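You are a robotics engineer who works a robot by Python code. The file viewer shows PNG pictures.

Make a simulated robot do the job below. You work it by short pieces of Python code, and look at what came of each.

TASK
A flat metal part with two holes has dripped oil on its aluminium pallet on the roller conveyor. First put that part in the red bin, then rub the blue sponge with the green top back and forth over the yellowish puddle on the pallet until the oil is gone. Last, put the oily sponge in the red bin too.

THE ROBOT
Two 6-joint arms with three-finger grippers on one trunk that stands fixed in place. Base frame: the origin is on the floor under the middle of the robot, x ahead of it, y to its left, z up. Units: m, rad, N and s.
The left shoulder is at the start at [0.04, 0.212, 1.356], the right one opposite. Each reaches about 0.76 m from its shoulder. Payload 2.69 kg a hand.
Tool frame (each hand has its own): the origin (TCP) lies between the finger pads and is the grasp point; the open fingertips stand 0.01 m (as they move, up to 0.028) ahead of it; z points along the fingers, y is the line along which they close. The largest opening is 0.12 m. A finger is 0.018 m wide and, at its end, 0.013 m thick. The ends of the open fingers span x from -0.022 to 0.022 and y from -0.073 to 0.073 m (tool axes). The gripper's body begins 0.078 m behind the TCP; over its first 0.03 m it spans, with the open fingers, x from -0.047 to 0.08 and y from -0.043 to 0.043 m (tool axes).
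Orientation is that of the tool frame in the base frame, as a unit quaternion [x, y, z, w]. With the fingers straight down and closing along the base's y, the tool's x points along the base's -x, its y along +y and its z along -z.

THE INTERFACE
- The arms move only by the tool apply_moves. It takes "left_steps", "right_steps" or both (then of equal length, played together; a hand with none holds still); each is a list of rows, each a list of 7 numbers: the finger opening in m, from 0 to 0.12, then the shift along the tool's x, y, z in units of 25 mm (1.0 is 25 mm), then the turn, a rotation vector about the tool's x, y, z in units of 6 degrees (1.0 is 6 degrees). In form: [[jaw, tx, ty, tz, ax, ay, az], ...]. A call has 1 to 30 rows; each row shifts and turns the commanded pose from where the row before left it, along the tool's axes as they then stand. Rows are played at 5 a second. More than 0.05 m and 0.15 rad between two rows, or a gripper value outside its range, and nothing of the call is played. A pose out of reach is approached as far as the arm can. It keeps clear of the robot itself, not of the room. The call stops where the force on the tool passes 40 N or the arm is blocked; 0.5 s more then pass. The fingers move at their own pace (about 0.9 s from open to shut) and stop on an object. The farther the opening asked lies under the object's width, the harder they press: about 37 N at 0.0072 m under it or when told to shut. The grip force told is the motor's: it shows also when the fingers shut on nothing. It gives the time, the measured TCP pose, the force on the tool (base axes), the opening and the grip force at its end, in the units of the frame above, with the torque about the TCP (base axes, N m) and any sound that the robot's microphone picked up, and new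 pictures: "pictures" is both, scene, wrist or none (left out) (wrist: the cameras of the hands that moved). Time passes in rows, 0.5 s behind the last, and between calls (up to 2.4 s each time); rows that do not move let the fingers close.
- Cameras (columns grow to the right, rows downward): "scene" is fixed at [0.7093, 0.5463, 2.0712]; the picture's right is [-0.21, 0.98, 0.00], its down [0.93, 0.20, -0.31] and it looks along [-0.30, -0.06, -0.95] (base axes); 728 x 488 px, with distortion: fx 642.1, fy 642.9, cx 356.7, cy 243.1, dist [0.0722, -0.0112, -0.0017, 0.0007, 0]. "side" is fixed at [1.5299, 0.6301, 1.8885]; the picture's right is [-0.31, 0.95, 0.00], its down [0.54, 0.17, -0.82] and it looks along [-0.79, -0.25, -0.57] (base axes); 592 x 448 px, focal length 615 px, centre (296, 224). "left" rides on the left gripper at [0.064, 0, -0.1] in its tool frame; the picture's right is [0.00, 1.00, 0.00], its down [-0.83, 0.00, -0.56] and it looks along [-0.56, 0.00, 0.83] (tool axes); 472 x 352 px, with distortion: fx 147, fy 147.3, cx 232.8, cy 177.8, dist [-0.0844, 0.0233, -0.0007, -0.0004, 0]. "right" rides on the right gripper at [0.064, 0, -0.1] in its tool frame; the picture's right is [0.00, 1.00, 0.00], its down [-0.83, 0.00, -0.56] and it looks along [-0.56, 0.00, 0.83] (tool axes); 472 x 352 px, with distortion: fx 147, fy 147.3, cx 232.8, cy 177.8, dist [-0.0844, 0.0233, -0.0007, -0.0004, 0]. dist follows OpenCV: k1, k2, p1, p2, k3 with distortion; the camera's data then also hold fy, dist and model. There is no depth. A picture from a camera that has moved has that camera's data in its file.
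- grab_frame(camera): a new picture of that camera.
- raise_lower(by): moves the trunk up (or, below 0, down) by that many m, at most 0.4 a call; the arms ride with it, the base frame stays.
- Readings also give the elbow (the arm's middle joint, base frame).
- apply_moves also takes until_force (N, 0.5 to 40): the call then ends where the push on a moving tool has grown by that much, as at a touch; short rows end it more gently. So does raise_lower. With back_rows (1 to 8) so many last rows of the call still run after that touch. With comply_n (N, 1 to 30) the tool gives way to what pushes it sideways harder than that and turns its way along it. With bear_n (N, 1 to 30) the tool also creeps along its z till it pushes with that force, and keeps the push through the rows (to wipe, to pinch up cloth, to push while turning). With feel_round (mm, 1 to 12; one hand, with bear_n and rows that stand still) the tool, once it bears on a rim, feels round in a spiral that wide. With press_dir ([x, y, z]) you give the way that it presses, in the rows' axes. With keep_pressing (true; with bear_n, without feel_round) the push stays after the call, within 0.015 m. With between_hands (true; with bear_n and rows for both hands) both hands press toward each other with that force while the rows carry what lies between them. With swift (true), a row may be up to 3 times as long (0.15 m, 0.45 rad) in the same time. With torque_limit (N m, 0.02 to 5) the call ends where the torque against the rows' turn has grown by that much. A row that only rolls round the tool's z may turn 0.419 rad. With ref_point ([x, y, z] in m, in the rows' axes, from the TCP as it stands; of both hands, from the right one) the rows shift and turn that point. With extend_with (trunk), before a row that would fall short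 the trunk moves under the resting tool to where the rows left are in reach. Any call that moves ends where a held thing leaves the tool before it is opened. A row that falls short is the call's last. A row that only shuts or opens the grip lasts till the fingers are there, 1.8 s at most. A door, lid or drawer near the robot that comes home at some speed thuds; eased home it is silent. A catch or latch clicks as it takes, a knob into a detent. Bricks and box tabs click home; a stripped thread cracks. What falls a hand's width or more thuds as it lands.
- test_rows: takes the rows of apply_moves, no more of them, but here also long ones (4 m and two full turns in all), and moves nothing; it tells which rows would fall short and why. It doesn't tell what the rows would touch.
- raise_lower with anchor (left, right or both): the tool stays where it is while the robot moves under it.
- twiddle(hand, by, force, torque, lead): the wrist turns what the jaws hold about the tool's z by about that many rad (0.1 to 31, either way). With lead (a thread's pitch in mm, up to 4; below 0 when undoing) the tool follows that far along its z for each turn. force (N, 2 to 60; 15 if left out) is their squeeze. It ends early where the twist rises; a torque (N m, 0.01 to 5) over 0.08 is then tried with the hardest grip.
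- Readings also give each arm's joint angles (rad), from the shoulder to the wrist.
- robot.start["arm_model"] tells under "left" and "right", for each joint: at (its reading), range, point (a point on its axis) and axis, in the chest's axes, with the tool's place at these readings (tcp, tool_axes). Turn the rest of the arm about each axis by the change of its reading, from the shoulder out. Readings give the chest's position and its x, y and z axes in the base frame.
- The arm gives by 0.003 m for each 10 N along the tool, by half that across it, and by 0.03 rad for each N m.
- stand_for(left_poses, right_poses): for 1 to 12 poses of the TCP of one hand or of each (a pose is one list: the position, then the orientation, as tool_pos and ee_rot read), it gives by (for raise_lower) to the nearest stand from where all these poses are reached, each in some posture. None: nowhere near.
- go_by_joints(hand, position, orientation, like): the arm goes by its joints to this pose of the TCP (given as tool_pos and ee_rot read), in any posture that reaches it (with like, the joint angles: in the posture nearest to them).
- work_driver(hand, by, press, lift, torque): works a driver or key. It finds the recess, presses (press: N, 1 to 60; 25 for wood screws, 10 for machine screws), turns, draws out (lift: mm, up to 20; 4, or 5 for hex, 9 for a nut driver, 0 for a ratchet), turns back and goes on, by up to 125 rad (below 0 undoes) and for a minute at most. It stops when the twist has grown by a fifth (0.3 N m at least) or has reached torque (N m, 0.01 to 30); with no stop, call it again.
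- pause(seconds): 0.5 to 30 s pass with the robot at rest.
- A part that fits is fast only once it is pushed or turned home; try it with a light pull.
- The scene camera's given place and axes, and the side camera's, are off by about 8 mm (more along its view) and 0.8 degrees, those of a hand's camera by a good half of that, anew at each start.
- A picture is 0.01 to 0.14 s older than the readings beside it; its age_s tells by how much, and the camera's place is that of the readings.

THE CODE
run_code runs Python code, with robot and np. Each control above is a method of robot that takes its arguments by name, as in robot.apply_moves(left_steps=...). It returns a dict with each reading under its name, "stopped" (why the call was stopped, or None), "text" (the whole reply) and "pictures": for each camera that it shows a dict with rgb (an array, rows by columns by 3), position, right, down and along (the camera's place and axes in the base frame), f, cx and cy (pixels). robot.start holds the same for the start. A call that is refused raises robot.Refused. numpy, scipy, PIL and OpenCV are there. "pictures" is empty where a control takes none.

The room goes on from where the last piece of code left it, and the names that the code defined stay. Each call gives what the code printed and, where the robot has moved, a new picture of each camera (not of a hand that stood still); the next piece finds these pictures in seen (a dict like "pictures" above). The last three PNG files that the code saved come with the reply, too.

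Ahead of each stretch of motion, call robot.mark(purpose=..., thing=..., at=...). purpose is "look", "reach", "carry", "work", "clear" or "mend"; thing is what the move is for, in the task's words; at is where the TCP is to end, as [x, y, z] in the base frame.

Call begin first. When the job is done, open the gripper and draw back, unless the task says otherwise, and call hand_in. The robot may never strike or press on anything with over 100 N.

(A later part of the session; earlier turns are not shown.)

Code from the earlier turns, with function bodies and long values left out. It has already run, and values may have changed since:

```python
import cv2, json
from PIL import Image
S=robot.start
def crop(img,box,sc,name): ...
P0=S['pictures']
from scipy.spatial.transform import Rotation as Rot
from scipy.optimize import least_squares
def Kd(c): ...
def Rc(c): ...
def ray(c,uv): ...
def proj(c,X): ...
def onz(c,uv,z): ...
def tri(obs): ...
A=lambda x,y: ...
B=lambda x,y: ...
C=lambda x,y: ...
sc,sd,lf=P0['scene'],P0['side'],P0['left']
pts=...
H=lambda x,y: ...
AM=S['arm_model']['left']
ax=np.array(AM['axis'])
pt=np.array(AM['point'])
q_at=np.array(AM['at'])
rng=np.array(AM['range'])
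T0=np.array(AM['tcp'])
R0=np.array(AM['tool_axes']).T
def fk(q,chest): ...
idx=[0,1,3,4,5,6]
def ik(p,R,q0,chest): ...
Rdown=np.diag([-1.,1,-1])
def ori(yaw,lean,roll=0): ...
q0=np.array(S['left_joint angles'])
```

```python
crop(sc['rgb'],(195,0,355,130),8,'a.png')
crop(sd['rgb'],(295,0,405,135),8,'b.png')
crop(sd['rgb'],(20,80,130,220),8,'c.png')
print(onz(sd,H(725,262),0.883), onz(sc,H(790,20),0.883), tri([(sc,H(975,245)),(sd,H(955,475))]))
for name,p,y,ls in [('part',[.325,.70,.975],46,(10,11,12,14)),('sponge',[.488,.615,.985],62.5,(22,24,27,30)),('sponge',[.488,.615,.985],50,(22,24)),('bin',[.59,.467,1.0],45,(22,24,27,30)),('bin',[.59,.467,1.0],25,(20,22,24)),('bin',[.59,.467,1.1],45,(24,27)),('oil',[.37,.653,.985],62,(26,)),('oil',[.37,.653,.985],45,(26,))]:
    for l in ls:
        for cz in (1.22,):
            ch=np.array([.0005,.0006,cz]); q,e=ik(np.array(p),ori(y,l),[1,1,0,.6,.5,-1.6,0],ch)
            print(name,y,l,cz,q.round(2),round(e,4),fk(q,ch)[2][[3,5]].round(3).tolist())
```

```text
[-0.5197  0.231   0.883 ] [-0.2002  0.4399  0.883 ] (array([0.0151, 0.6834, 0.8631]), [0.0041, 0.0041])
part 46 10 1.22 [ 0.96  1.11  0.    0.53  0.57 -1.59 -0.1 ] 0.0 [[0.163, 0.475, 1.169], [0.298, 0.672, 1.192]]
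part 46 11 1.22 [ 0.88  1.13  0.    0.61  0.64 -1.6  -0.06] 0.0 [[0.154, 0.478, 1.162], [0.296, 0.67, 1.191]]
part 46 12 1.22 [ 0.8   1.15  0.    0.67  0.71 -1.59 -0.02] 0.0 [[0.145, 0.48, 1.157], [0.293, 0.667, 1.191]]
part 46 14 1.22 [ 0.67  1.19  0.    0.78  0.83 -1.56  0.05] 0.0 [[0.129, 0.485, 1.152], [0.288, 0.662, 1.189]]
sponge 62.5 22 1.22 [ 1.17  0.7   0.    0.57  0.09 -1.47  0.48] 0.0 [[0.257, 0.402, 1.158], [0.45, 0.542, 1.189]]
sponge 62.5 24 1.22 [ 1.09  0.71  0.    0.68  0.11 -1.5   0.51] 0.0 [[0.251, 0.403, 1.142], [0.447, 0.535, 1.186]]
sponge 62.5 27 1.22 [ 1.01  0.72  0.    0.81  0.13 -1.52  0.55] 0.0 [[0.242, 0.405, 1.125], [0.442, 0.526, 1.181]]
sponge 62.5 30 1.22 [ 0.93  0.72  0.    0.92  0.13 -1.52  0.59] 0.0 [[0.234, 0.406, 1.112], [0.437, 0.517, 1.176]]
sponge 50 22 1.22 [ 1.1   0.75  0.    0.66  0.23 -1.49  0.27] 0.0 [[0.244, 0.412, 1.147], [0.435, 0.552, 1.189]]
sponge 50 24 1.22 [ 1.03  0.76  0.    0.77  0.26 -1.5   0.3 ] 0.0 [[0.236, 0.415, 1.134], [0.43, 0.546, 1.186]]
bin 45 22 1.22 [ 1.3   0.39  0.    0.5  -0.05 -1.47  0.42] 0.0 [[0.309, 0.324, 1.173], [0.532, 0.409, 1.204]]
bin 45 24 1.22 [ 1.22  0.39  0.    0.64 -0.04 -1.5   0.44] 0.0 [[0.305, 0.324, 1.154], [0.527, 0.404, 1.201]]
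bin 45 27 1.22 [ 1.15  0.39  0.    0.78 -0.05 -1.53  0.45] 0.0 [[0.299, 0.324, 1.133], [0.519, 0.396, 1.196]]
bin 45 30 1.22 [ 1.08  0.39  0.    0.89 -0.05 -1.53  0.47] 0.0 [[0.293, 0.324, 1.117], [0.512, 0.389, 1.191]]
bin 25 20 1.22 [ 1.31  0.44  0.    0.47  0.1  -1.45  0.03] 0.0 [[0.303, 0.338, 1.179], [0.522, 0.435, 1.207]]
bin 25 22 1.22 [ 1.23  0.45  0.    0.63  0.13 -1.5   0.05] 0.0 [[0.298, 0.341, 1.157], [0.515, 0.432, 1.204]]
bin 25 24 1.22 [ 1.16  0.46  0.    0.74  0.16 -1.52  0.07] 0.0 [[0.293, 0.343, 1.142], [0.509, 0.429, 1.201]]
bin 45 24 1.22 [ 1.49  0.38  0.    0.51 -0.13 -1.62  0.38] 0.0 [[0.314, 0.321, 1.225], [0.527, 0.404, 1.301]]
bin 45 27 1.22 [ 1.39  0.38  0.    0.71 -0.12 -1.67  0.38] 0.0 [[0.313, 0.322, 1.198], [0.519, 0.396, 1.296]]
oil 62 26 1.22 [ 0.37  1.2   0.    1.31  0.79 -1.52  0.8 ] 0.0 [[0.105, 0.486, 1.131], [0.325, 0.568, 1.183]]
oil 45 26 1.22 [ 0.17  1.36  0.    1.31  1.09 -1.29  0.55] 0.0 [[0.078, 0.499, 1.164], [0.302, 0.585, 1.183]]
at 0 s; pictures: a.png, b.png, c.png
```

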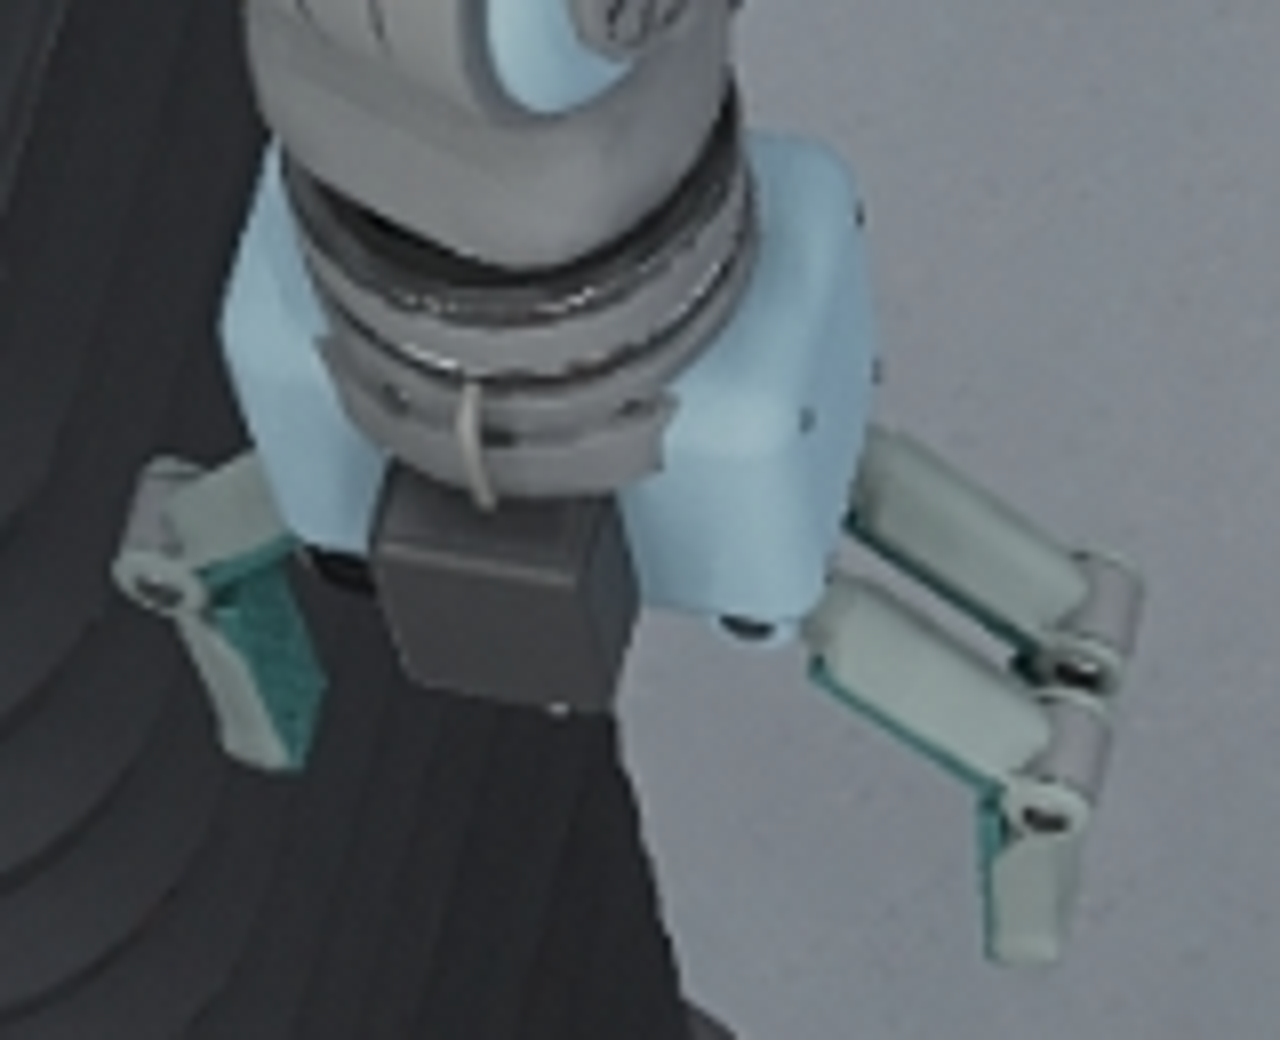

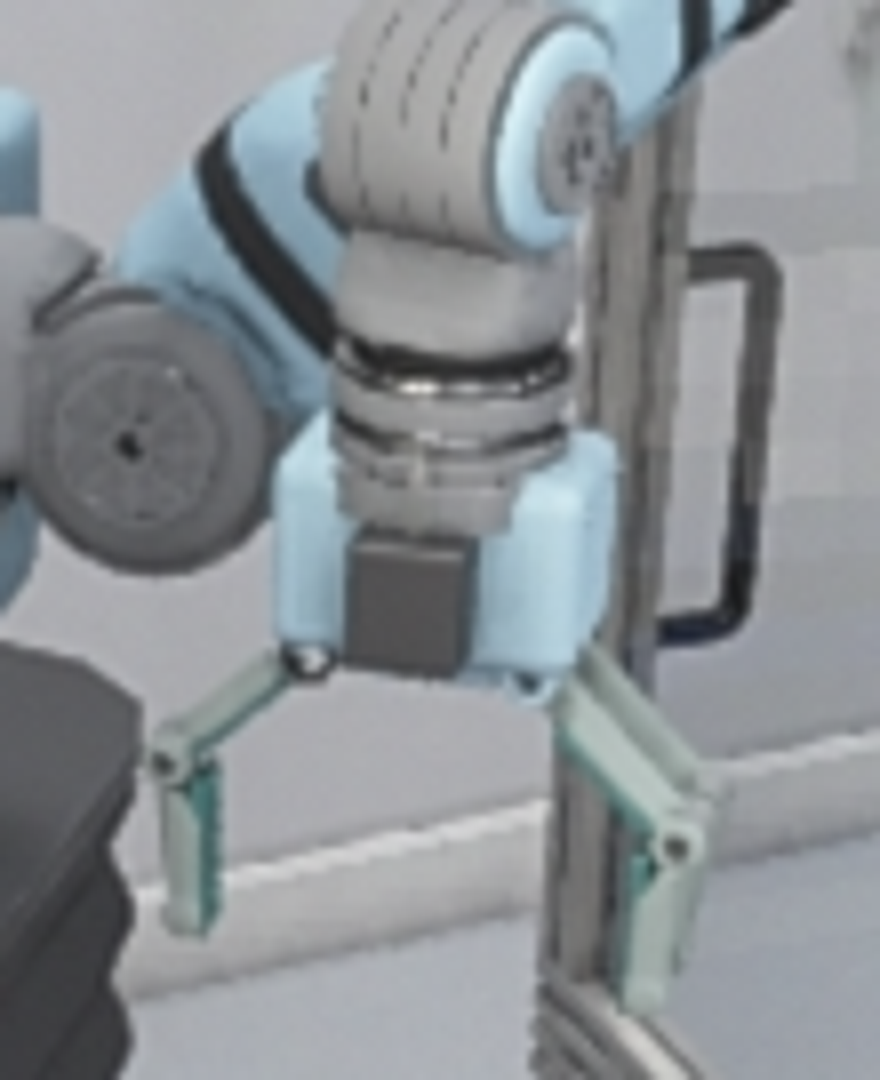

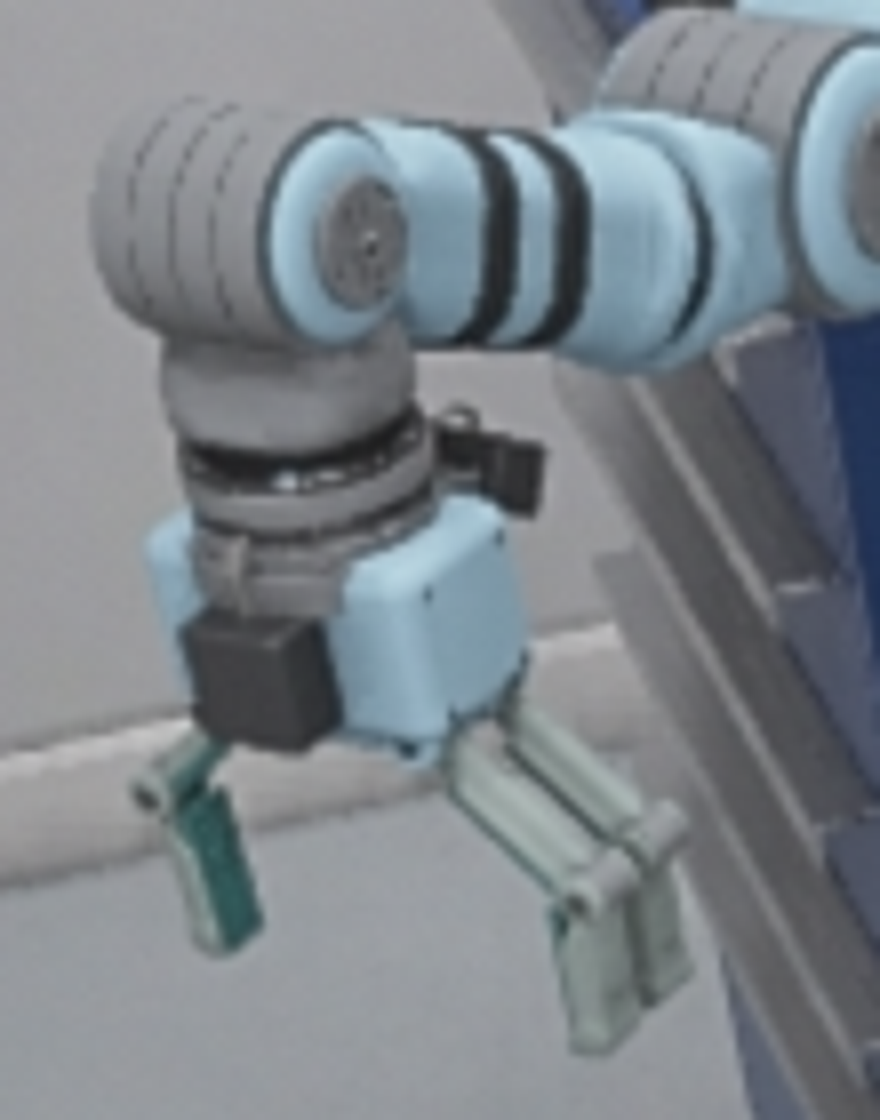

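```python
def Z(x0,y0,s): return lambda x,y:(x0+(x+.5)/s-.5,y0+(y+.5)/s-.5)
def pose(r,h='left'): return np.array(r[h+'_tool_pos']),Rot.from_quat(r[h+'_ee_rot']).as_matrix()
def corr(c,d):
    R=Rc(c); c2=dict(c); c2['position']=np.array(c['position'])+R.T@d[:3]
    R2=Rot.from_rotvec(d[3:6]).as_matrix()@R; c2['right'],c2['down'],c2['along']=R2; return c2
CI={'scene':0,'side':1,'left':2}
obs=[] # (camname, cam, uv, pointname or xyz, sigma)
for k,(a,b,c) in pts.items():
    s=0.4 if k.startswith('hole') else 0.9
    obs+= [('scene',sc,a,k,s),('side',sd,b,k,s)]
    if c: obs.append(('left',lf,c,k,s))
for k,(a,b) in {'il1':((357,515),(571,315)),'il2':((245,585),(503,335)),'il3':((296,615),(503,417)),'il4':((391,556),(572,400))}.items():
    obs+=[('scene',sc,H(*a),k,1.2),('side',sd,H(*b),k,1.2)]
obs+=[('scene',sc,H(584,337),'estop',.6),('left',lf,Z(0,0,3)(613,73),'estop',.6)]
pL,RL=pose(S);pR,RR=pose(S,'right')
a,b,c=Z(195,0,8),Z(295,0,8),Z(20,80,8)
for uv,t in [(a(299,770),(-.009,-.06,.01)),(a(327,680),(.009,-.06,.01)),(a(988,962),(-.022,.06,.01)),(a(1060,965),(-.022,.073,.01))]: obs.append(('scene',sc,uv,pL+RL@t,1.2))
for uv,t in [(b(203,938),(-.009,-.06,.01)),(b(622,1008),(-.022,.06,.01)),(b(660,1015),(-.022,.073,.01))]: obs.append(('side',sd,uv,pL+RL@t,1.))
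for uv,t in [(c(232,955),(-.009,-.06,.01)),(c(263,925),(.009,-.06,.01)),(c(605,1056),(-.022,.073,.01)),(c(694,975),(.022,.073,.01))]: obs.append(('side',sd,uv,pR+RR@t,1.))
w=Z(0,0,3)
for uv,t in [(w(489,488),(.009,-.06,.01)),(w(503,540),(-.009,-.06,.01)),(w(927,447),(.022,.06,.01)),(w(893,565),(-.022,.06,.01))]:
    obs.append(('left',lf,uv,pL+RL@t,1.5)); print(uv,proj(lf,pL+RL@t))
def bundle(obs,verbose=True):
    names=sorted({o[3] for o in obs if isinstance(o[3],str)})
    X0=np.array([tri([(o[1],o[2]) for o in obs if isinstance(o[3],str) and o[3]==n])[0] for n in names])
    sig=np.array([[.005,.005,.008,.009,.009,.009]]*2+[[.003,.003,.004,.005,.005,.005]])
    def f(x):
        D=x[:18].reshape(3,6);X=x[18:].reshape(-1,3);r=[(D/sig).ravel()]
        for cn,c,uv,p,s in obs:
            Pt=X[names.index(p)] if isinstance(p,str) else p
            r.append((proj(corr(c,D[CI[cn]]),Pt)[0]-uv)/s)
        return np.concatenate(r)
    r=least_squares(f,np.r_[np.zeros(18),X0.ravel()],loss='soft_l1',x_scale=0.01)
    D=r.x[:18].reshape(3,6);X=dict(zip(names,r.x[18:].reshape(-1,3)))
    if verbose:
        print(D);print('rms',np.sqrt(np.mean(r.fun[18:]**2)))
        for n in names: print(n,X[n])
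    return D,X,r
D,X,r_=bundle(obs)
```

```text
(162.66666666666666, 162.33333333333334) [[163.2743 163.2364]]
(167.33333333333334, 179.66666666666666) [[168.3984 180.5749]]
(308.6666666666667, 148.66666666666666) [[307.7738 148.2412]]
(297.3333333333333, 188.0) [[295.4673 190.9829]]
[[ 0.0005  0.0004  0.0198 -0.0031 -0.0025 -0.016 ]
 [-0.0005  0.0015  0.008   0.0046 -0.0033 -0.0007]
 [ 0.0001  0.0003  0.0014  0.004   0.0028  0.0009]]
rms 0.43850421538438755
bin1 [0.4701 0.4497 1.0237]
bin2 [0.6128 0.5921 1.0287]
bin3 [0.7178 0.4852 1.022 ]
bin4 [0.5757 0.343  1.0225]
estop [-0.0902  0.179   0.1957]
hole1 [0.3176 0.6894 0.9617]
hole2 [0.3473 0.7193 0.9614]
il1 [0.5259 0.2906 1.3089]
il2 [0.5794 0.2383 1.3073]
il3 [0.5768 0.2364 1.2114]
il4 [0.5261 0.2883 1.2117]
oil [0.38   0.6552 0.949 ]
pal1 [0.2354 0.6618 0.9509]
pal2 [0.4129 0.4815 0.9495]
pal3 [0.4015 0.8283 0.9469]
pal4 [0.5811 0.6491 0.9421]
partc1 [0.3171 0.6621 0.959 ]
parttip [0.4026 0.7635 0.9568]
pin [0.5458 0.6326 0.9523]
sp1 [0.4474 0.5935 0.9796]
sp2 [0.4911 0.6745 0.9783]
sp3 [0.5467 0.6449 0.9784]
sp4 [0.5021 0.5639 0.9767]
at 0 s; pictures: none, as the robot has not moved
```

```python
def quat(R): return Rot.from_matrix(R).as_quat().tolist()
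ch0=np.array(S['chest position'])
Rg=ori(45.3,12)
pg=np.array([0.332,0.704,0.978])
pre=pg-Rg[:,2]*0.075
up=0.14
q1,e=ik(pre+[0,0,up],Rg,[1,1,0,.6,.5,-1.6,0],ch0);print(pre,q1,e)
for t in np.linspace(0,1,11):
    q=q0+(q1-q0)*t;p,R,js=fk(q,ch0);print(round(t,1),p.round(3),R[:,2].round(2),'elbow',js[3].round(3),'wrist',js[5].round(3))
for t in np.linspace(0,1,4):
    print(ik(pre+(pg-pre)*t,Rg,q1,ch0-[0,0,up]))
poses=[list(pg)+quat(Rg),list(pre)+quat(Rg),[.59,.475,1.0]+quat(ori(45,24)),[.59,.475,1.09]+quat(ori(45,25)),[.49,.612,.985]+quat(ori(62,23))]
print(robot.stand_for(left_poses=poses)['text'])
```

```text
[0.321  0.6929 1.0514] [ 1.0211  1.178   0.      0.7642  0.58   -1.8238 -0.0462] 7.151044650002413e-09
0.0 [0.281 0.354 1.302] [ 0. -0. -1.] elbow [0.053 0.414 1.57 ] wrist [0.281 0.354 1.522]
0.1 [0.314 0.406 1.33 ] [ 0.18  0.05 -0.98] elbow [0.037 0.438 1.545] wrist [0.273 0.394 1.547]
0.2 [0.334 0.463 1.357] [ 0.33  0.12 -0.94] elbow [0.027 0.459 1.516] wrist [0.261 0.436 1.563]
0.3 [0.342 0.522 1.376] [ 0.43  0.19 -0.88] elbow [0.022 0.476 1.485] wrist [0.247 0.48  1.57 ]
0.4 [0.34  0.58  1.383] [ 0.48  0.26 -0.84] elbow [0.024 0.49  1.454] wrist [0.233 0.523 1.567]
0.5 [0.332 0.632 1.375] [ 0.49  0.31 -0.81] elbow [0.032 0.499 1.423] wrist [0.223 0.563 1.554]
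0.6 [0.321 0.674 1.352] [ 0.46  0.34 -0.82] elbow [0.047 0.504 1.394] wrist [0.219 0.599 1.532]
0.7 [0.314 0.703 1.318] [ 0.41  0.34 -0.85] elbow [0.067 0.505 1.368] wrist [0.223 0.628 1.504]
0.8 [0.31  0.715 1.275] [ 0.34  0.3  -0.89] elbow [0.092 0.502 1.347] wrist [0.236 0.649 1.472]
0.9 [0.313 0.711 1.231] [ 0.25  0.23 -0.94] elbow [0.12  0.495 1.331] wrist [0.258 0.66  1.438]
1.0 [0.321 0.693 1.191] [ 0.15  0.15 -0.98] elbow [0.15  0.483 1.321] wrist [0.289 0.66  1.407]
(array([ 1.0211,  1.178 ,  0.    ,  0.7642,  0.58  , -1.8238, -0.0462]), np.float64(7.1510446215091104e-09))
(array([ 0.9701,  1.1663,  0.    ,  0.7187,  0.6062, -1.7471, -0.0493]), np.float64(9.909727244992606e-12))
(array([ 0.9511,  1.1434,  0.    ,  0.6488,  0.6023, -1.667 , -0.0699]), np.float64(7.525834704730484e-12))
(array([ 0.9748,  1.1104,  0.    ,  0.5403,  0.564 , -1.5764, -0.1113]), np.float64(3.001245570781895e-11))
by: None
at 0 s; pictures: scene, side
```

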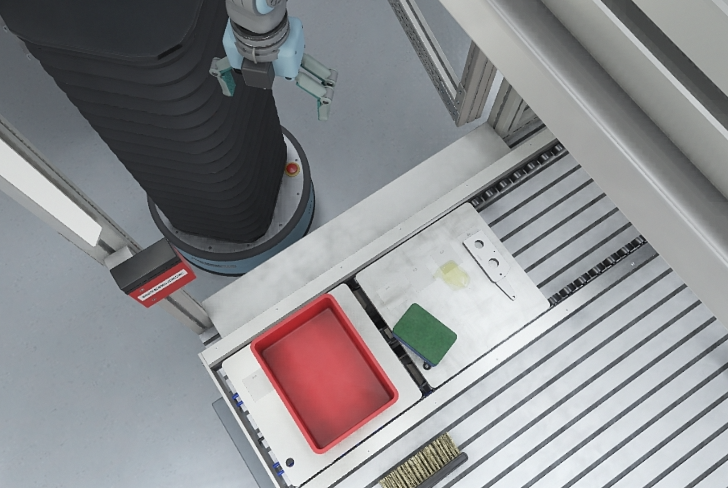

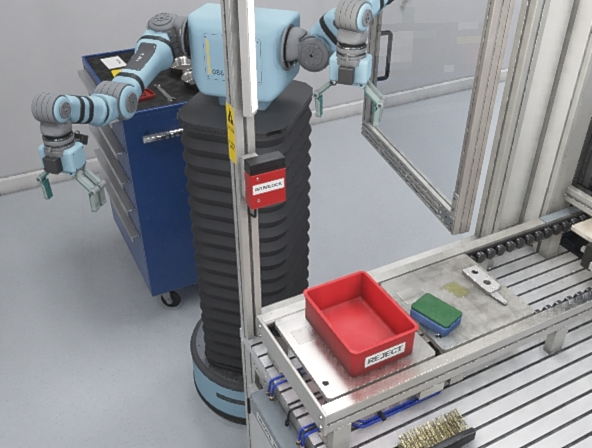

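```python
for name,p,y,ls in [('part',pg,45.3,(11,12,13,14,16,18)),('pre',pre,45.3,(12,14)),('bin',[.59,.475,1.0],45,(22,24,26,28,30)),('binup',[.59,.475,1.09],45,(25,28)),('sp',[.49,.612,.985],62,(22,23,25,27,30))]:
    for l in ls:
        print(name,l,robot.stand_for(left_poses=[list(p)+quat(ori(y,l))])['text'], ik(np.array(p),ori(y,l),q1,ch0-[0,0,up])[0][3].round(2))
```

```text
part 11 by: None 0.44
part 12 by: None 0.54
part 13 by: None 0.61
part 14 by: None 0.68
part 16 by: None 0.78
part 18 by: -0.2 0.87
pre 12 by: None 0.76
pre 14 by: -0.1 0.86
bin 22 by: None 0.41
bin 24 by: None 0.58
bin 26 by: None 0.7
bin 28 by: None 0.78
bin 30 by: None 0.86
binup 25 by: None 0.55
binup 28 by: None 0.73
sp 22 by: None 0.59
sp 23 by: None 0.64
sp 25 by: None 0.74
sp 27 by: None 0.82
sp 30 by: -0.2 0.93
at 0 s; pictures: scene, side
```

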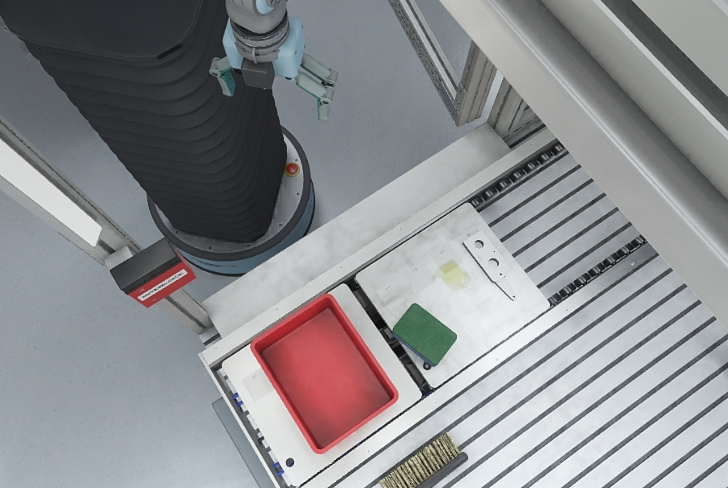

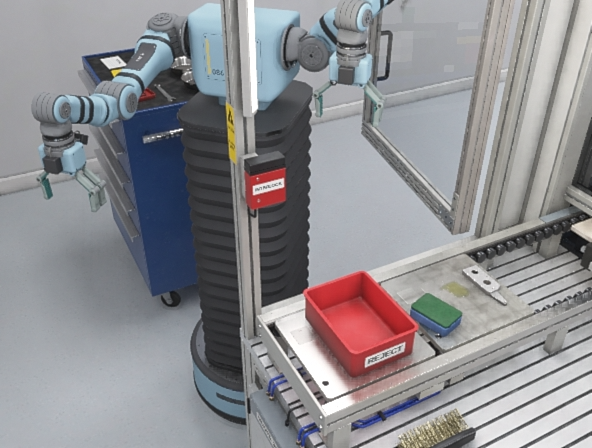

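```python
for d in (0.005,0.01,0.014,0.018,0.021,0.025,0.04):
    r=robot.test_rows(right_steps=[[0.12,-d/0.025,0,0,0,0,0]])
    print(d,round(0.5125+d,4),r['text'])
```

```text
0.005 0.5175 every row is in reach
0.01 0.5225 every row is in reach
0.014 0.5265 every row is in reach
0.018 0.5305 every row is in reach
0.021 0.5335 every row is in reach
0.025 0.5375 every row is in reach
0.04 0.5525 right hand would fall short: row 1 (row 1: the arm is stretched; short by 0.018 m and 0.0 rad; no clear posture reaches the last pose from here; it does with the tool turned by [0.0, -0.262, 0.0] rad about the base axes; with extend_with the robot looks for a place from which the rows are in reach)
at 0 s; pictures: scene, side
```

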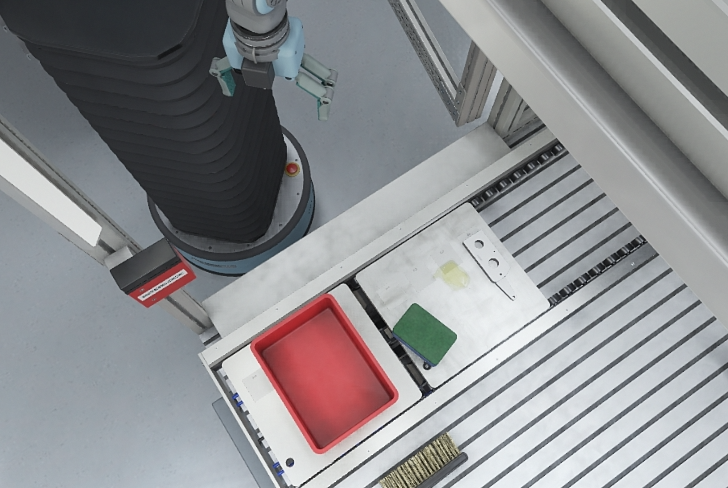

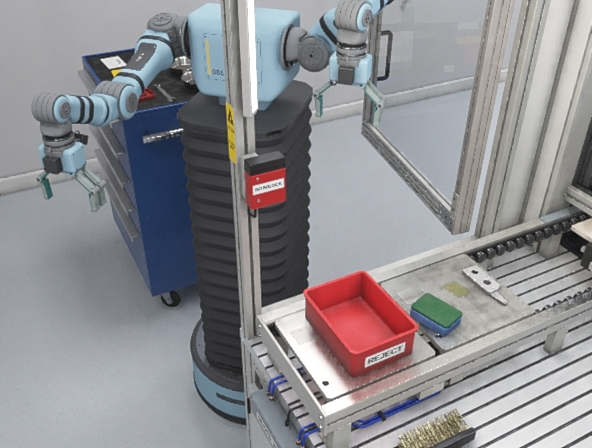

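```python
pre=pg-Rg[:,2]*0.09
robot.mark(purpose="reach",thing="flat metal part with two holes",at=pre.tolist())
r=robot.raise_lower(by=-0.14);print(r['text'])
q1,e=ik(pre,Rg,q1,np.array(r['chest position']));print(q1,e)
r=robot.go_by_joints(hand='left',position=pre.tolist(),orientation=quat(Rg),like=q1.tolist());print(r['text'])
```

```text
clock: 2.3
left_tool_pos: [0.2817, 0.3536, 1.1616]
left_ee_rot: [-0.001, 1.0, 0.0, 0.0]
left_force: [0.0, 0.7, -0.2]
left_torque: [0.01, -0.03, 0.01]
left_gripper_width: 0.1199
left_gripper_force: 0.0
left_joint angles: [0.068, 2.382, 0.0, 2.059, 2.344, -1.286, 0.344]
left_elbow: [0.0519, 0.4158, 1.4319]
right_tool_pos: [0.5519, -0.2117, 0.9958]
right_ee_rot: [0.0, 1.0, 0.0, -0.001]
right_force: [-0.3, -0.7, -0.1]
right_torque: [0.03, -0.02, -0.05]
right_gripper_width: 0.1201
right_gripper_force: 0.1
right_joint angles: [1.218, 0.0, 0.0, 0.789, 0.0, -2.007, 0.0]
right_elbow: [0.3216, -0.2155, 1.1403]
trunk travel left (down, up): [-0.343, 0.154]
chest position: [0.0004, 0.0004, 1.2173]
chest axes: [[1.0, 0.0, 0.0], [0.0, 1.0, 0.0], [0.0, 0.0, 1.0]]
[ 1.0608  1.1797  0.      0.7813  0.5534 -1.8654 -0.0517] 1.5058207654275719e-12
clock: 4.5
left_tool_pos: [0.3186, 0.6907, 1.0656]
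left_ee_rot: [-0.382, 0.918, 0.037, 0.098]
left_force: [-0.2, -0.2, 0.6]
left_torque: [0.01, 0.01, -0.01]
left_gripper_width: 0.1199
left_gripper_force: 0.1
left_joint angles: [1.084, 1.176, 0.0, 0.768, 0.538, -1.868, -0.065]
left_elbow: [0.1531, 0.4846, 1.1877]
right_tool_pos: [0.5528, -0.2134, 0.9963]
right_ee_rot: [0.0, 1.0, -0.001, -0.001]
right_force: [-0.3, -0.6, -1.1]
right_torque: [0.01, -0.03, -0.04]
right_gripper_width: 0.1201
right_gripper_force: 0.1
right_joint angles: [1.216, 0.0, 0.0, 0.792, -0.002, -2.011, 0.0]
right_elbow: [0.3239, -0.2121, 1.1406]
trunk travel left (down, up): [-0.343, 0.154]
chest position: [-0.0007, -0.0, 1.2154]
chest axes: [[1.0, -0.0002, -0.0001], [0.0002, 1.0, -0.0003], [0.0001, 0.0003, 1.0]]
at 4 s; pictures: scene, right, left, side
```

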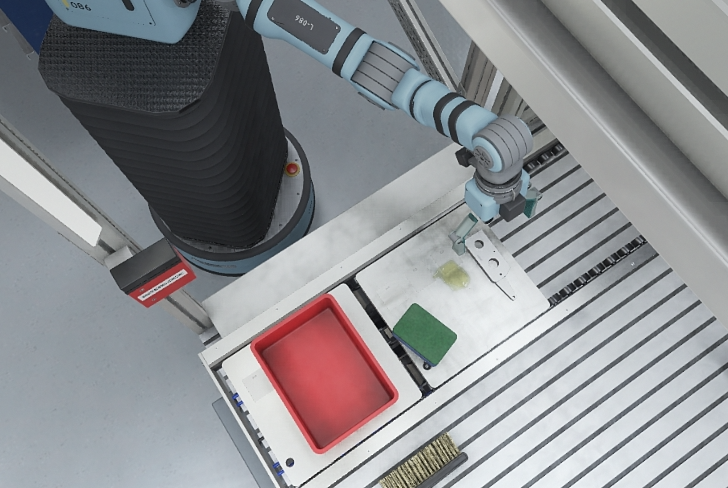

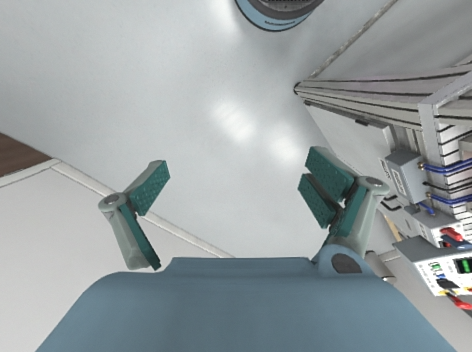

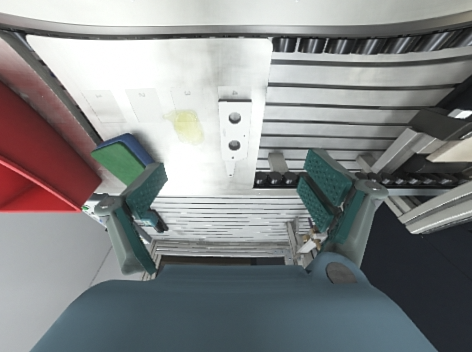

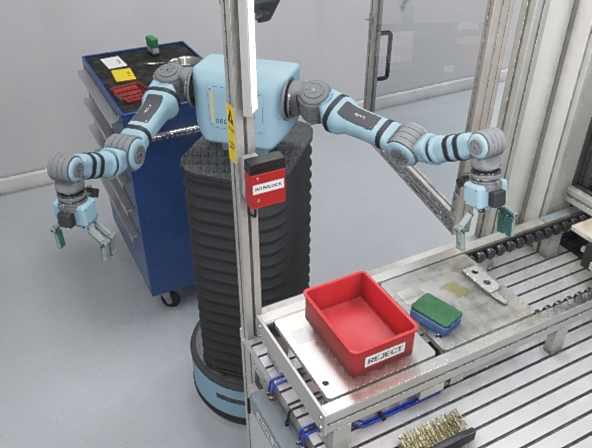

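```python
P1=dict(seen); r1=r
l1=P1['left']; print({k:v for k,v in l1.items() if k!='rgb'})
crop(l1['rgb'],(155,80,285,200),9,'a.png')
crop(l1['rgb'],(0,20,300,220),4,'b.png')
crop(P1['scene']['rgb'],(430,180,560,310),9,'c.png')
```

```text
{'position': array([0.2587, 0.6322, 1.1494]), 'right': array([-0.7058,  0.7083, -0.0042]), 'down': array([0.4922, 0.4948, 0.7162]), 'along': array([ 0.5094,  0.5034, -0.6979]), 'f': 147.0, 'cx': 232.8, 'cy': 177.8, 'fy': 147.3, 'dist': array([-0.0844,  0.0233, -0.0007, -0.0004,  0.    ]), 'model': 'radial', 'age_s': 0.095}
at 4 s; pictures: a.png, b.png, c.png
```

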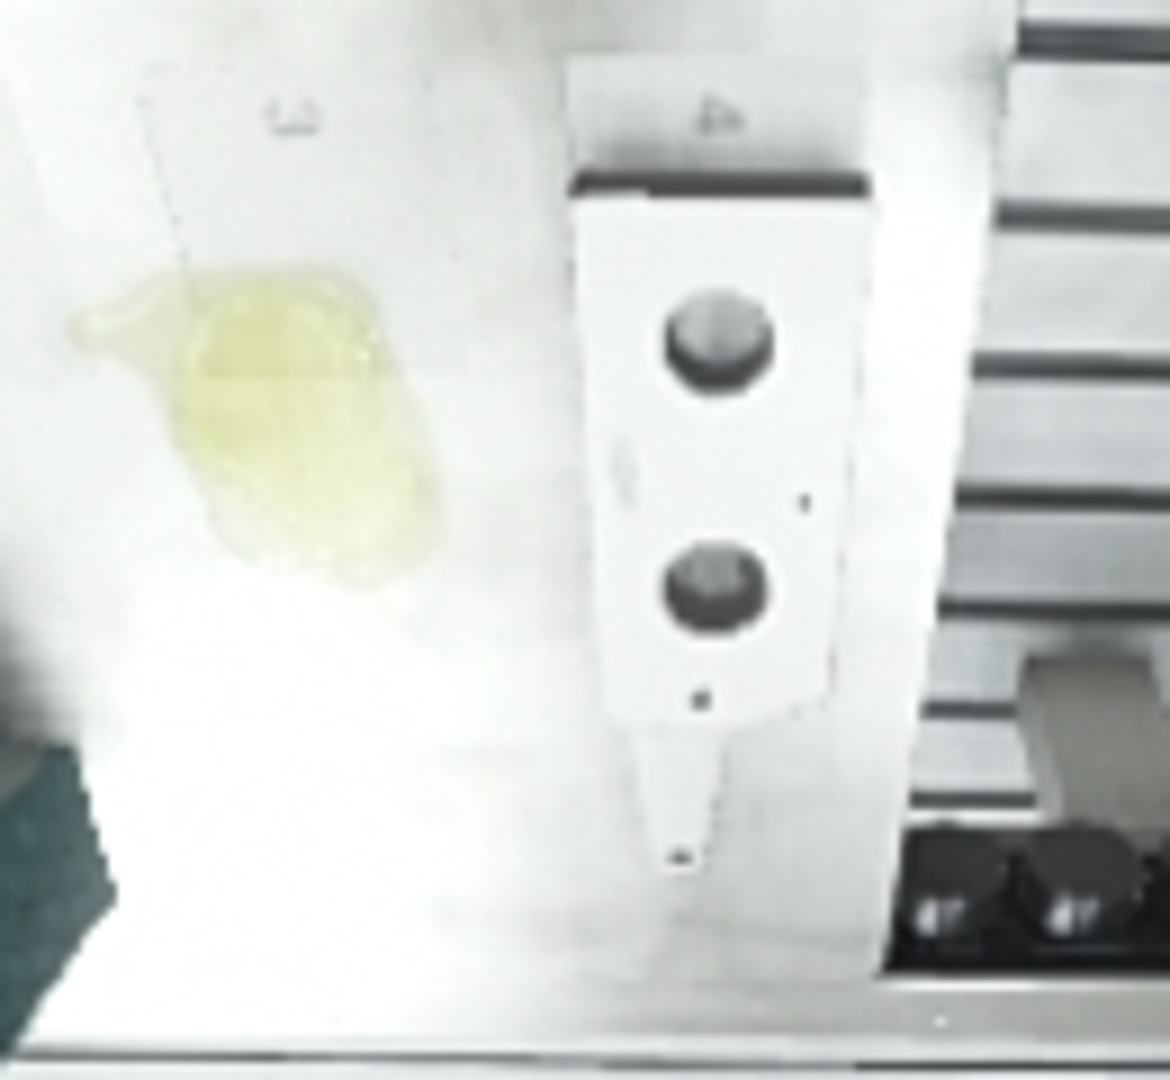

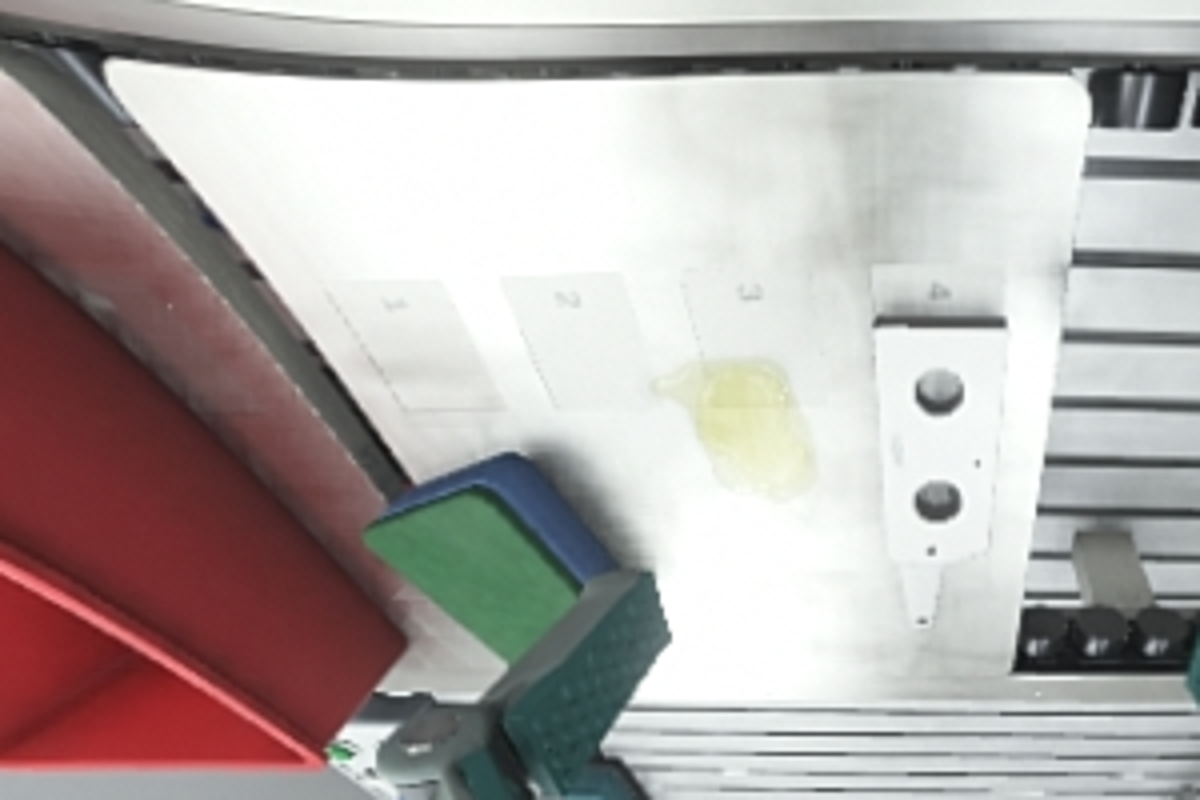

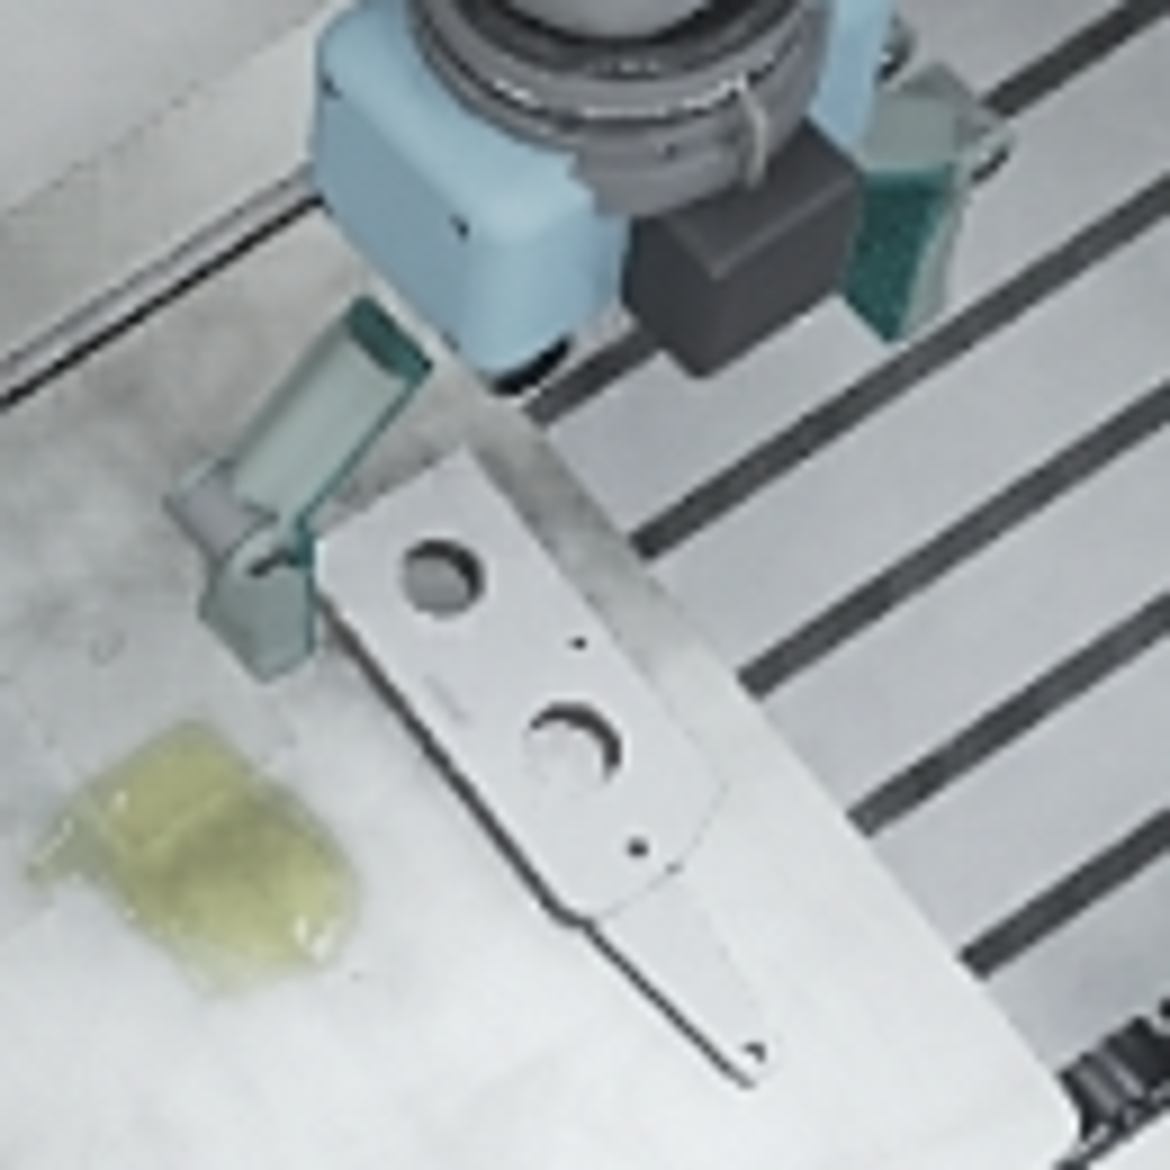

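```python
a,b,c=Z(155,80,9),Z(0,20,4),Z(430,180,9)
s1=P1['scene'];p1,R1=pose(r1)
obs2=list(obs)
obs2+=[('left',l1,a(719,342),'hole1',.3),('left',l1,a(716,588),'hole2',.3),('left',l1,a(571,196),'partc1',.6),
('left',l1,a(700,699),'sh1',.3),('scene',s1,c(637,848),'sh1',.3),('left',l1,a(805,502),'sh2',.3),('scene',s1,c(578,642),'sh2',.3),
('left',l1,a(680,856),'sh3',.4),('scene',s1,c(752,1052),'sh3',.5),
('left',l1,a(292,116),'n3',.5),('scene',sc,A(510,358),'n3',.5),('left',l1,b(567,299),'n2',.5),('scene',sc,A(376,447),'n2',.5),('left',l1,b(395,304),'n1',.6),('scene',sc,A(238,540),'n1',.6),
('left',l1,a(720,116),'n4',.5),('scene',sc,A(645,272),'n4',.7),
('left',l1,a(872,196),'partc2',.6),('scene',s1,c(465,447),'partc2',.6),
('left',l1,b(1092,71),'pal1',1.5),('left',l1,b(100,58),'pal2',1.5),('left',l1,b(1012,673),'pal3',1.),
('left',l1,b(482,484),'sp1',1.2),('left',l1,b(360,533),'sp4',1.2),('left',l1,b(322,765),'bin2',1.2),
('scene',s1,c(895,342),p1+R1@[-.022,.06,.01],.8),('scene',s1,c(262,683),p1+R1@[-.009,-.073,.01],1.2)]
D,X,r_=bundle(obs2)
L1=corr(l1,D[2]);SC=corr(sc,D[0]);SD=corr(sd,D[1])
```

```text
[[-0.0007  0.0009  0.0197 -0.0038 -0.004  -0.0154]
 [-0.0009  0.0017  0.0068  0.0047 -0.0037 -0.0009]
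 [-0.0003  0.0004  0.0008  0.0008  0.0031  0.0008]]
rms 0.45704527919613236
bin1 [0.4694 0.4499 1.0225]
bin2 [0.6111 0.5922 1.0232]
bin3 [0.7174 0.4854 1.0207]
bin4 [0.5752 0.343  1.0212]
estop [-0.1002  0.1763  0.1751]
hole1 [0.3165 0.6903 0.9605]
hole2 [0.3465 0.72   0.9604]
il1 [0.5259 0.2906 1.3087]
il2 [0.5794 0.2384 1.3071]
il3 [0.5767 0.2365 1.2109]
il4 [0.5259 0.2884 1.2113]
n1 [0.4234 0.5441 0.9476]
n2 [0.381  0.5865 0.9492]
n3 [0.3389 0.6284 0.9484]
n4 [0.2973 0.6713 0.948 ]
oil [0.379  0.6558 0.9475]
pal1 [0.233  0.662  0.9485]
pal2 [0.4117 0.4825 0.9451]
pal3 [0.4005 0.8294 0.9458]
pal4 [0.5805 0.6498 0.9408]
partc1 [0.3167 0.6621 0.9587]
partc2 [0.2878 0.6912 0.9582]
parttip [0.4016 0.7644 0.9554]
pin [0.5451 0.6332 0.9509]
sh1 [0.3647 0.7342 0.9609]
sh2 [0.325  0.718  0.9612]
sh3 [0.3992 0.7621 0.9558]
sp1 [0.4457 0.5938 0.9768]
sp2 [0.4904 0.6752 0.977 ]
sp3 [0.5461 0.6455 0.9771]
sp4 [0.5021 0.5643 0.977 ]
at 4 s; pictures: none, as the robot has not moved
```

```python
u=np.array([np.cos(np.radians(45)),np.sin(np.radians(45)),0]);v=np.array([-u[1],u[0],0])
O=X['hole1']
def uvw(P): return np.array([(P-O)@u,(P-O)@v,P[2]])
for n,q in {'c1':(571,196),'c2':(872,196),'c3':(832,700),'c4':(604,712),'mL':(588,450),'mR':(855,450),'tipbaseL':(630,735),'tipbaseR':(728,735)}.items(): print(n,uvw(onz(L1,a(*q),0.9603)))
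for n,q in {'bottom edge':(720,172),'topedge':(720,197)}.items(): print(n,[uvw(onz(L1,a(*q),z)).round(4) for z in (0.948,0.950,0.952,0.9603)])
oil_px=[(68,330),(110,295),(160,268),(260,262),(345,265),(385,310),(410,400),(440,480),(440,540),(380,588),(300,570),(240,555),(205,500),(170,410),(150,368),(95,355)]
oil=np.array([onz(L1,a(*q),0.948) for q in oil_px]);print(np.array([uvw(p) for p in oil]).round(3).tolist());print(oil.mean(0))
for n in ['pal1','pal2','pal3','pal4','sp1','sp2','sp3','sp4','pin','bin1','bin2','bin3','bin4','il1','il2']: print(n,uvw(X[n]))
```

```text
c1 [-0.0203 -0.0201  0.9603]
c2 [-0.0203  0.0207  0.9603]
c3 [0.0657 0.0206 0.9603]
c4 [ 0.0685 -0.0205  0.9603]
mL [ 0.0172 -0.0201  0.9603]
mR [0.0172 0.0211 0.9603]
tipbaseL [ 0.0738 -0.016   0.9603]
tipbaseR [0.0738 0.002  0.9603]
bottom edge [array([-0.0196,  0.0001,  0.948 ]), array([-0.0202,  0.0001,  0.95  ]), array([-0.0208,  0.0001,  0.952 ]), array([-0.0234,  0.0001,  0.9603])]
topedge [array([-0.0162,  0.0002,  0.948 ]), array([-0.0168,  0.0002,  0.95  ]), array([-0.0174,  0.0001,  0.952 ]), array([-0.0201,  0.0001,  0.9603])]
[[0.002, -0.102, 0.948], [-0.003, -0.093, 0.948], [-0.007, -0.084, 0.948], [-0.008, -0.069, 0.948], [-0.007, -0.056, 0.948], [0.0, -0.051, 0.948], [0.015, -0.049, 0.948], [0.029, -0.047, 0.948], [0.04, -0.048, 0.948], [0.05, -0.06, 0.948], [0.046, -0.074, 0.948], [0.043, -0.084, 0.948], [0.032, -0.088, 0.948], [0.016, -0.089, 0.948], [0.009, -0.09, 0.948], [0.006, -0.099, 0.948]]
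[0.3804 0.6496 0.948 ]
pal1 [-0.0791  0.0391  0.9485]
pal2 [-0.0796 -0.2142  0.9451]
pal3 [0.1578 0.039  0.9458]
pal4 [ 0.158  -0.2153  0.9408]
sp1 [ 0.0231 -0.1596  0.9768]
sp2 [ 0.1123 -0.1336  0.977 ]
sp3 [ 0.1307 -0.1941  0.9771]
sp4 [ 0.0422 -0.2203  0.977 ]
pin [ 0.1213 -0.202   0.9509]
bin1 [-0.0619 -0.2781  1.0225]
bin2 [ 0.139  -0.2776  1.0232]
bin3 [ 0.1386 -0.4284  1.0207]
bin4 [-0.0626 -0.4285  1.0212]
il1 [-0.1346 -0.4307  1.3087]
il2 [-0.1336 -0.5055  1.3071]
at 4 s; pictures: none, as the robot has not moved
```

```python
from scipy.spatial.transform import Slerp
last=r1
def rows_from(p,R,poses,jaws):
    rows=[]
    for (p2,R2),j in zip(poses,jaws):
        t=R.T@(p2-p);w=Rot.from_matrix(R.T@R2).as_rotvec()
        rows.append([float(j)]+(t/0.025).tolist()+(w/np.radians(6)).tolist());p,R=p2,R2
    return rows
def ease(n):
    t=np.arange(1,n+1)/n; return 0.5*t+0.5*(3*t**2-2*t**3)
def line(p,R,p2,R2,n,s=None):
    sl=Slerp([0,1],Rot.from_matrix([R,R2])); s=ease(n) if s is None else s
    return [(p+(p2-p)*t,sl(min(t,1)).as_matrix()) for t in s]
def show(r):
    print({k:r[k] for k in ('stopped','clock','left_tool_pos','left_ee_rot','left_force','left_torque','left_gripper_width','left_gripper_force','left_joint angles','chest position')})
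    print([l for l in r['text'].split('\n') if not l.startswith(('left_','right_','chest','clock','trunk'))])
def go(poses,jaws,**kw):
    global last
    p,R=pose(last)
    if np.isscalar(jaws): jaws=[jaws]*len(poses)
    rows=rows_from(p,R,poses,jaws)
    last=robot.apply_moves(left_steps=rows,**kw);show(last);return last
def test(poses,jaw=0.05):
    p,R=pose(last);print(robot.test_rows(left_steps=rows_from(p,R,poses,[jaw]*len(poses)))['text'])
Rg=ori(45,12)
pg=O+0.0225*u+0.0003*v;pg[2]=0.981
print(pg,ik(pg,Rg,q1,np.array(last['chest position'])))
p,R=pose(last)
pm=pg-Rg[:,2]*0.016
path=line(p,R,pm,Rg,6);test(path+[(pg,Rg)])
robot.mark(purpose="reach",thing="flat metal part with two holes",at=pg.tolist())
r2=go(path,[0.10,0.08,0.065,0.056,0.056,0.056])
```

```text
[0.3322 0.7064 0.981 ] (array([ 1.0725,  1.0949,  0.    ,  0.4553,  0.4812, -1.5551, -0.1611]), np.float64(1.8314216736880772e-11))
every row is in reach
{'stopped': None, 'clock': 6.1, 'left_tool_pos': [0.3292, 0.7047, 0.9963], 'left_ee_rot': [-0.381, 0.919, 0.042, 0.095], 'left_force': [0.0, -0.1, 0.4], 'left_torque': [0.03, 0.01, -0.01], 'left_gripper_width': 0.0557, 'left_gripper_force': 0.2, 'left_joint angles': [1.005, 1.126, 0.0, 0.581, 0.545, -1.635, -0.11], 'chest position': [-0.0004, -0.0, 1.2153]}
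["left joints allow a turn about the tool's z of: [2.793, -3.142]"]
at 6 s; pictures: scene, left, side
```

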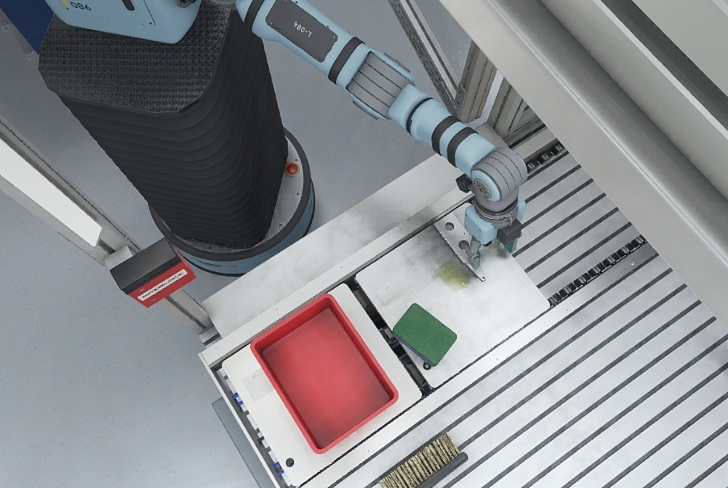

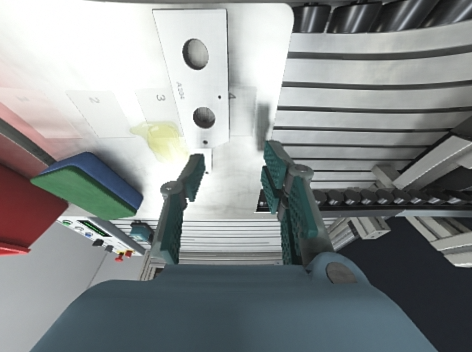

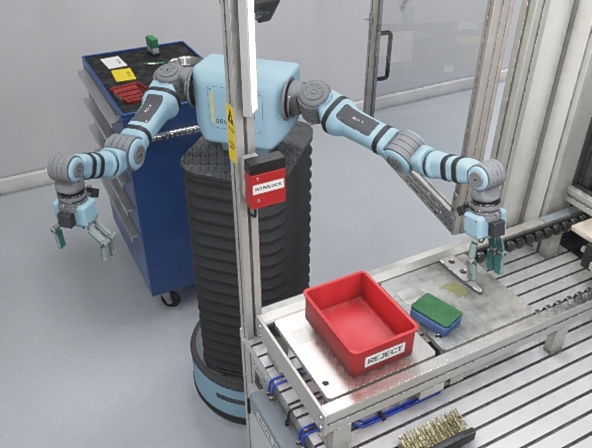

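```python
P2=dict(seen)
print(r2['text'])
g=robot.grab_frame(camera='left');l2=g['pictures']['left']
g=robot.grab_frame(camera='scene');s2=g['pictures']['scene']
print(np.abs(l2['rgb'].astype(float)-P2['left']['rgb']).mean())
crop(l2['rgb'],(110,0,320,220),5,'a.png')
crop(s2['rgb'],(410,180,540,310),9,'b.png')
crop(P2['side']['rgb'],(410,220,530,320),9,'c.png')
```

```text
clock: 6.1
left_tool_pos: [0.3292, 0.7047, 0.9963]
left_ee_rot: [-0.381, 0.919, 0.042, 0.095]
left_force: [0.0, -0.1, 0.4]
left_torque: [0.03, 0.01, -0.01]
left_gripper_width: 0.0557
left_gripper_force: 0.2
left_joint angles: [1.005, 1.126, 0.0, 0.581, 0.545, -1.635, -0.11]
left_elbow: [0.1604, 0.4749, 1.1713]
right_tool_pos: [0.5529, -0.2135, 0.9961]
right_ee_rot: [0.0, 1.0, 0.0, -0.001]
right_force: [0.1, -0.5, -0.6]
right_torque: [0.0, 0.0, -0.02]
right_gripper_width: 0.1201
right_gripper_force: 0.0
right_joint angles: [1.216, 0.0, 0.0, 0.794, 0.0, -2.011, 0.0]
right_elbow: [0.3239, -0.2121, 1.1406]
left joints allow a turn about the tool's z of: [2.793, -3.142]
trunk travel left (down, up): [-0.343, 0.154]
chest position: [-0.0004, -0.0, 1.2153]
chest axes: [[1.0, 0.0, -0.0003], [0.0, 1.0, -0.0003], [0.0003, 0.0003, 1.0]]
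1.7292810252953261
at 6 s; pictures: a.png, b.png, c.png
```

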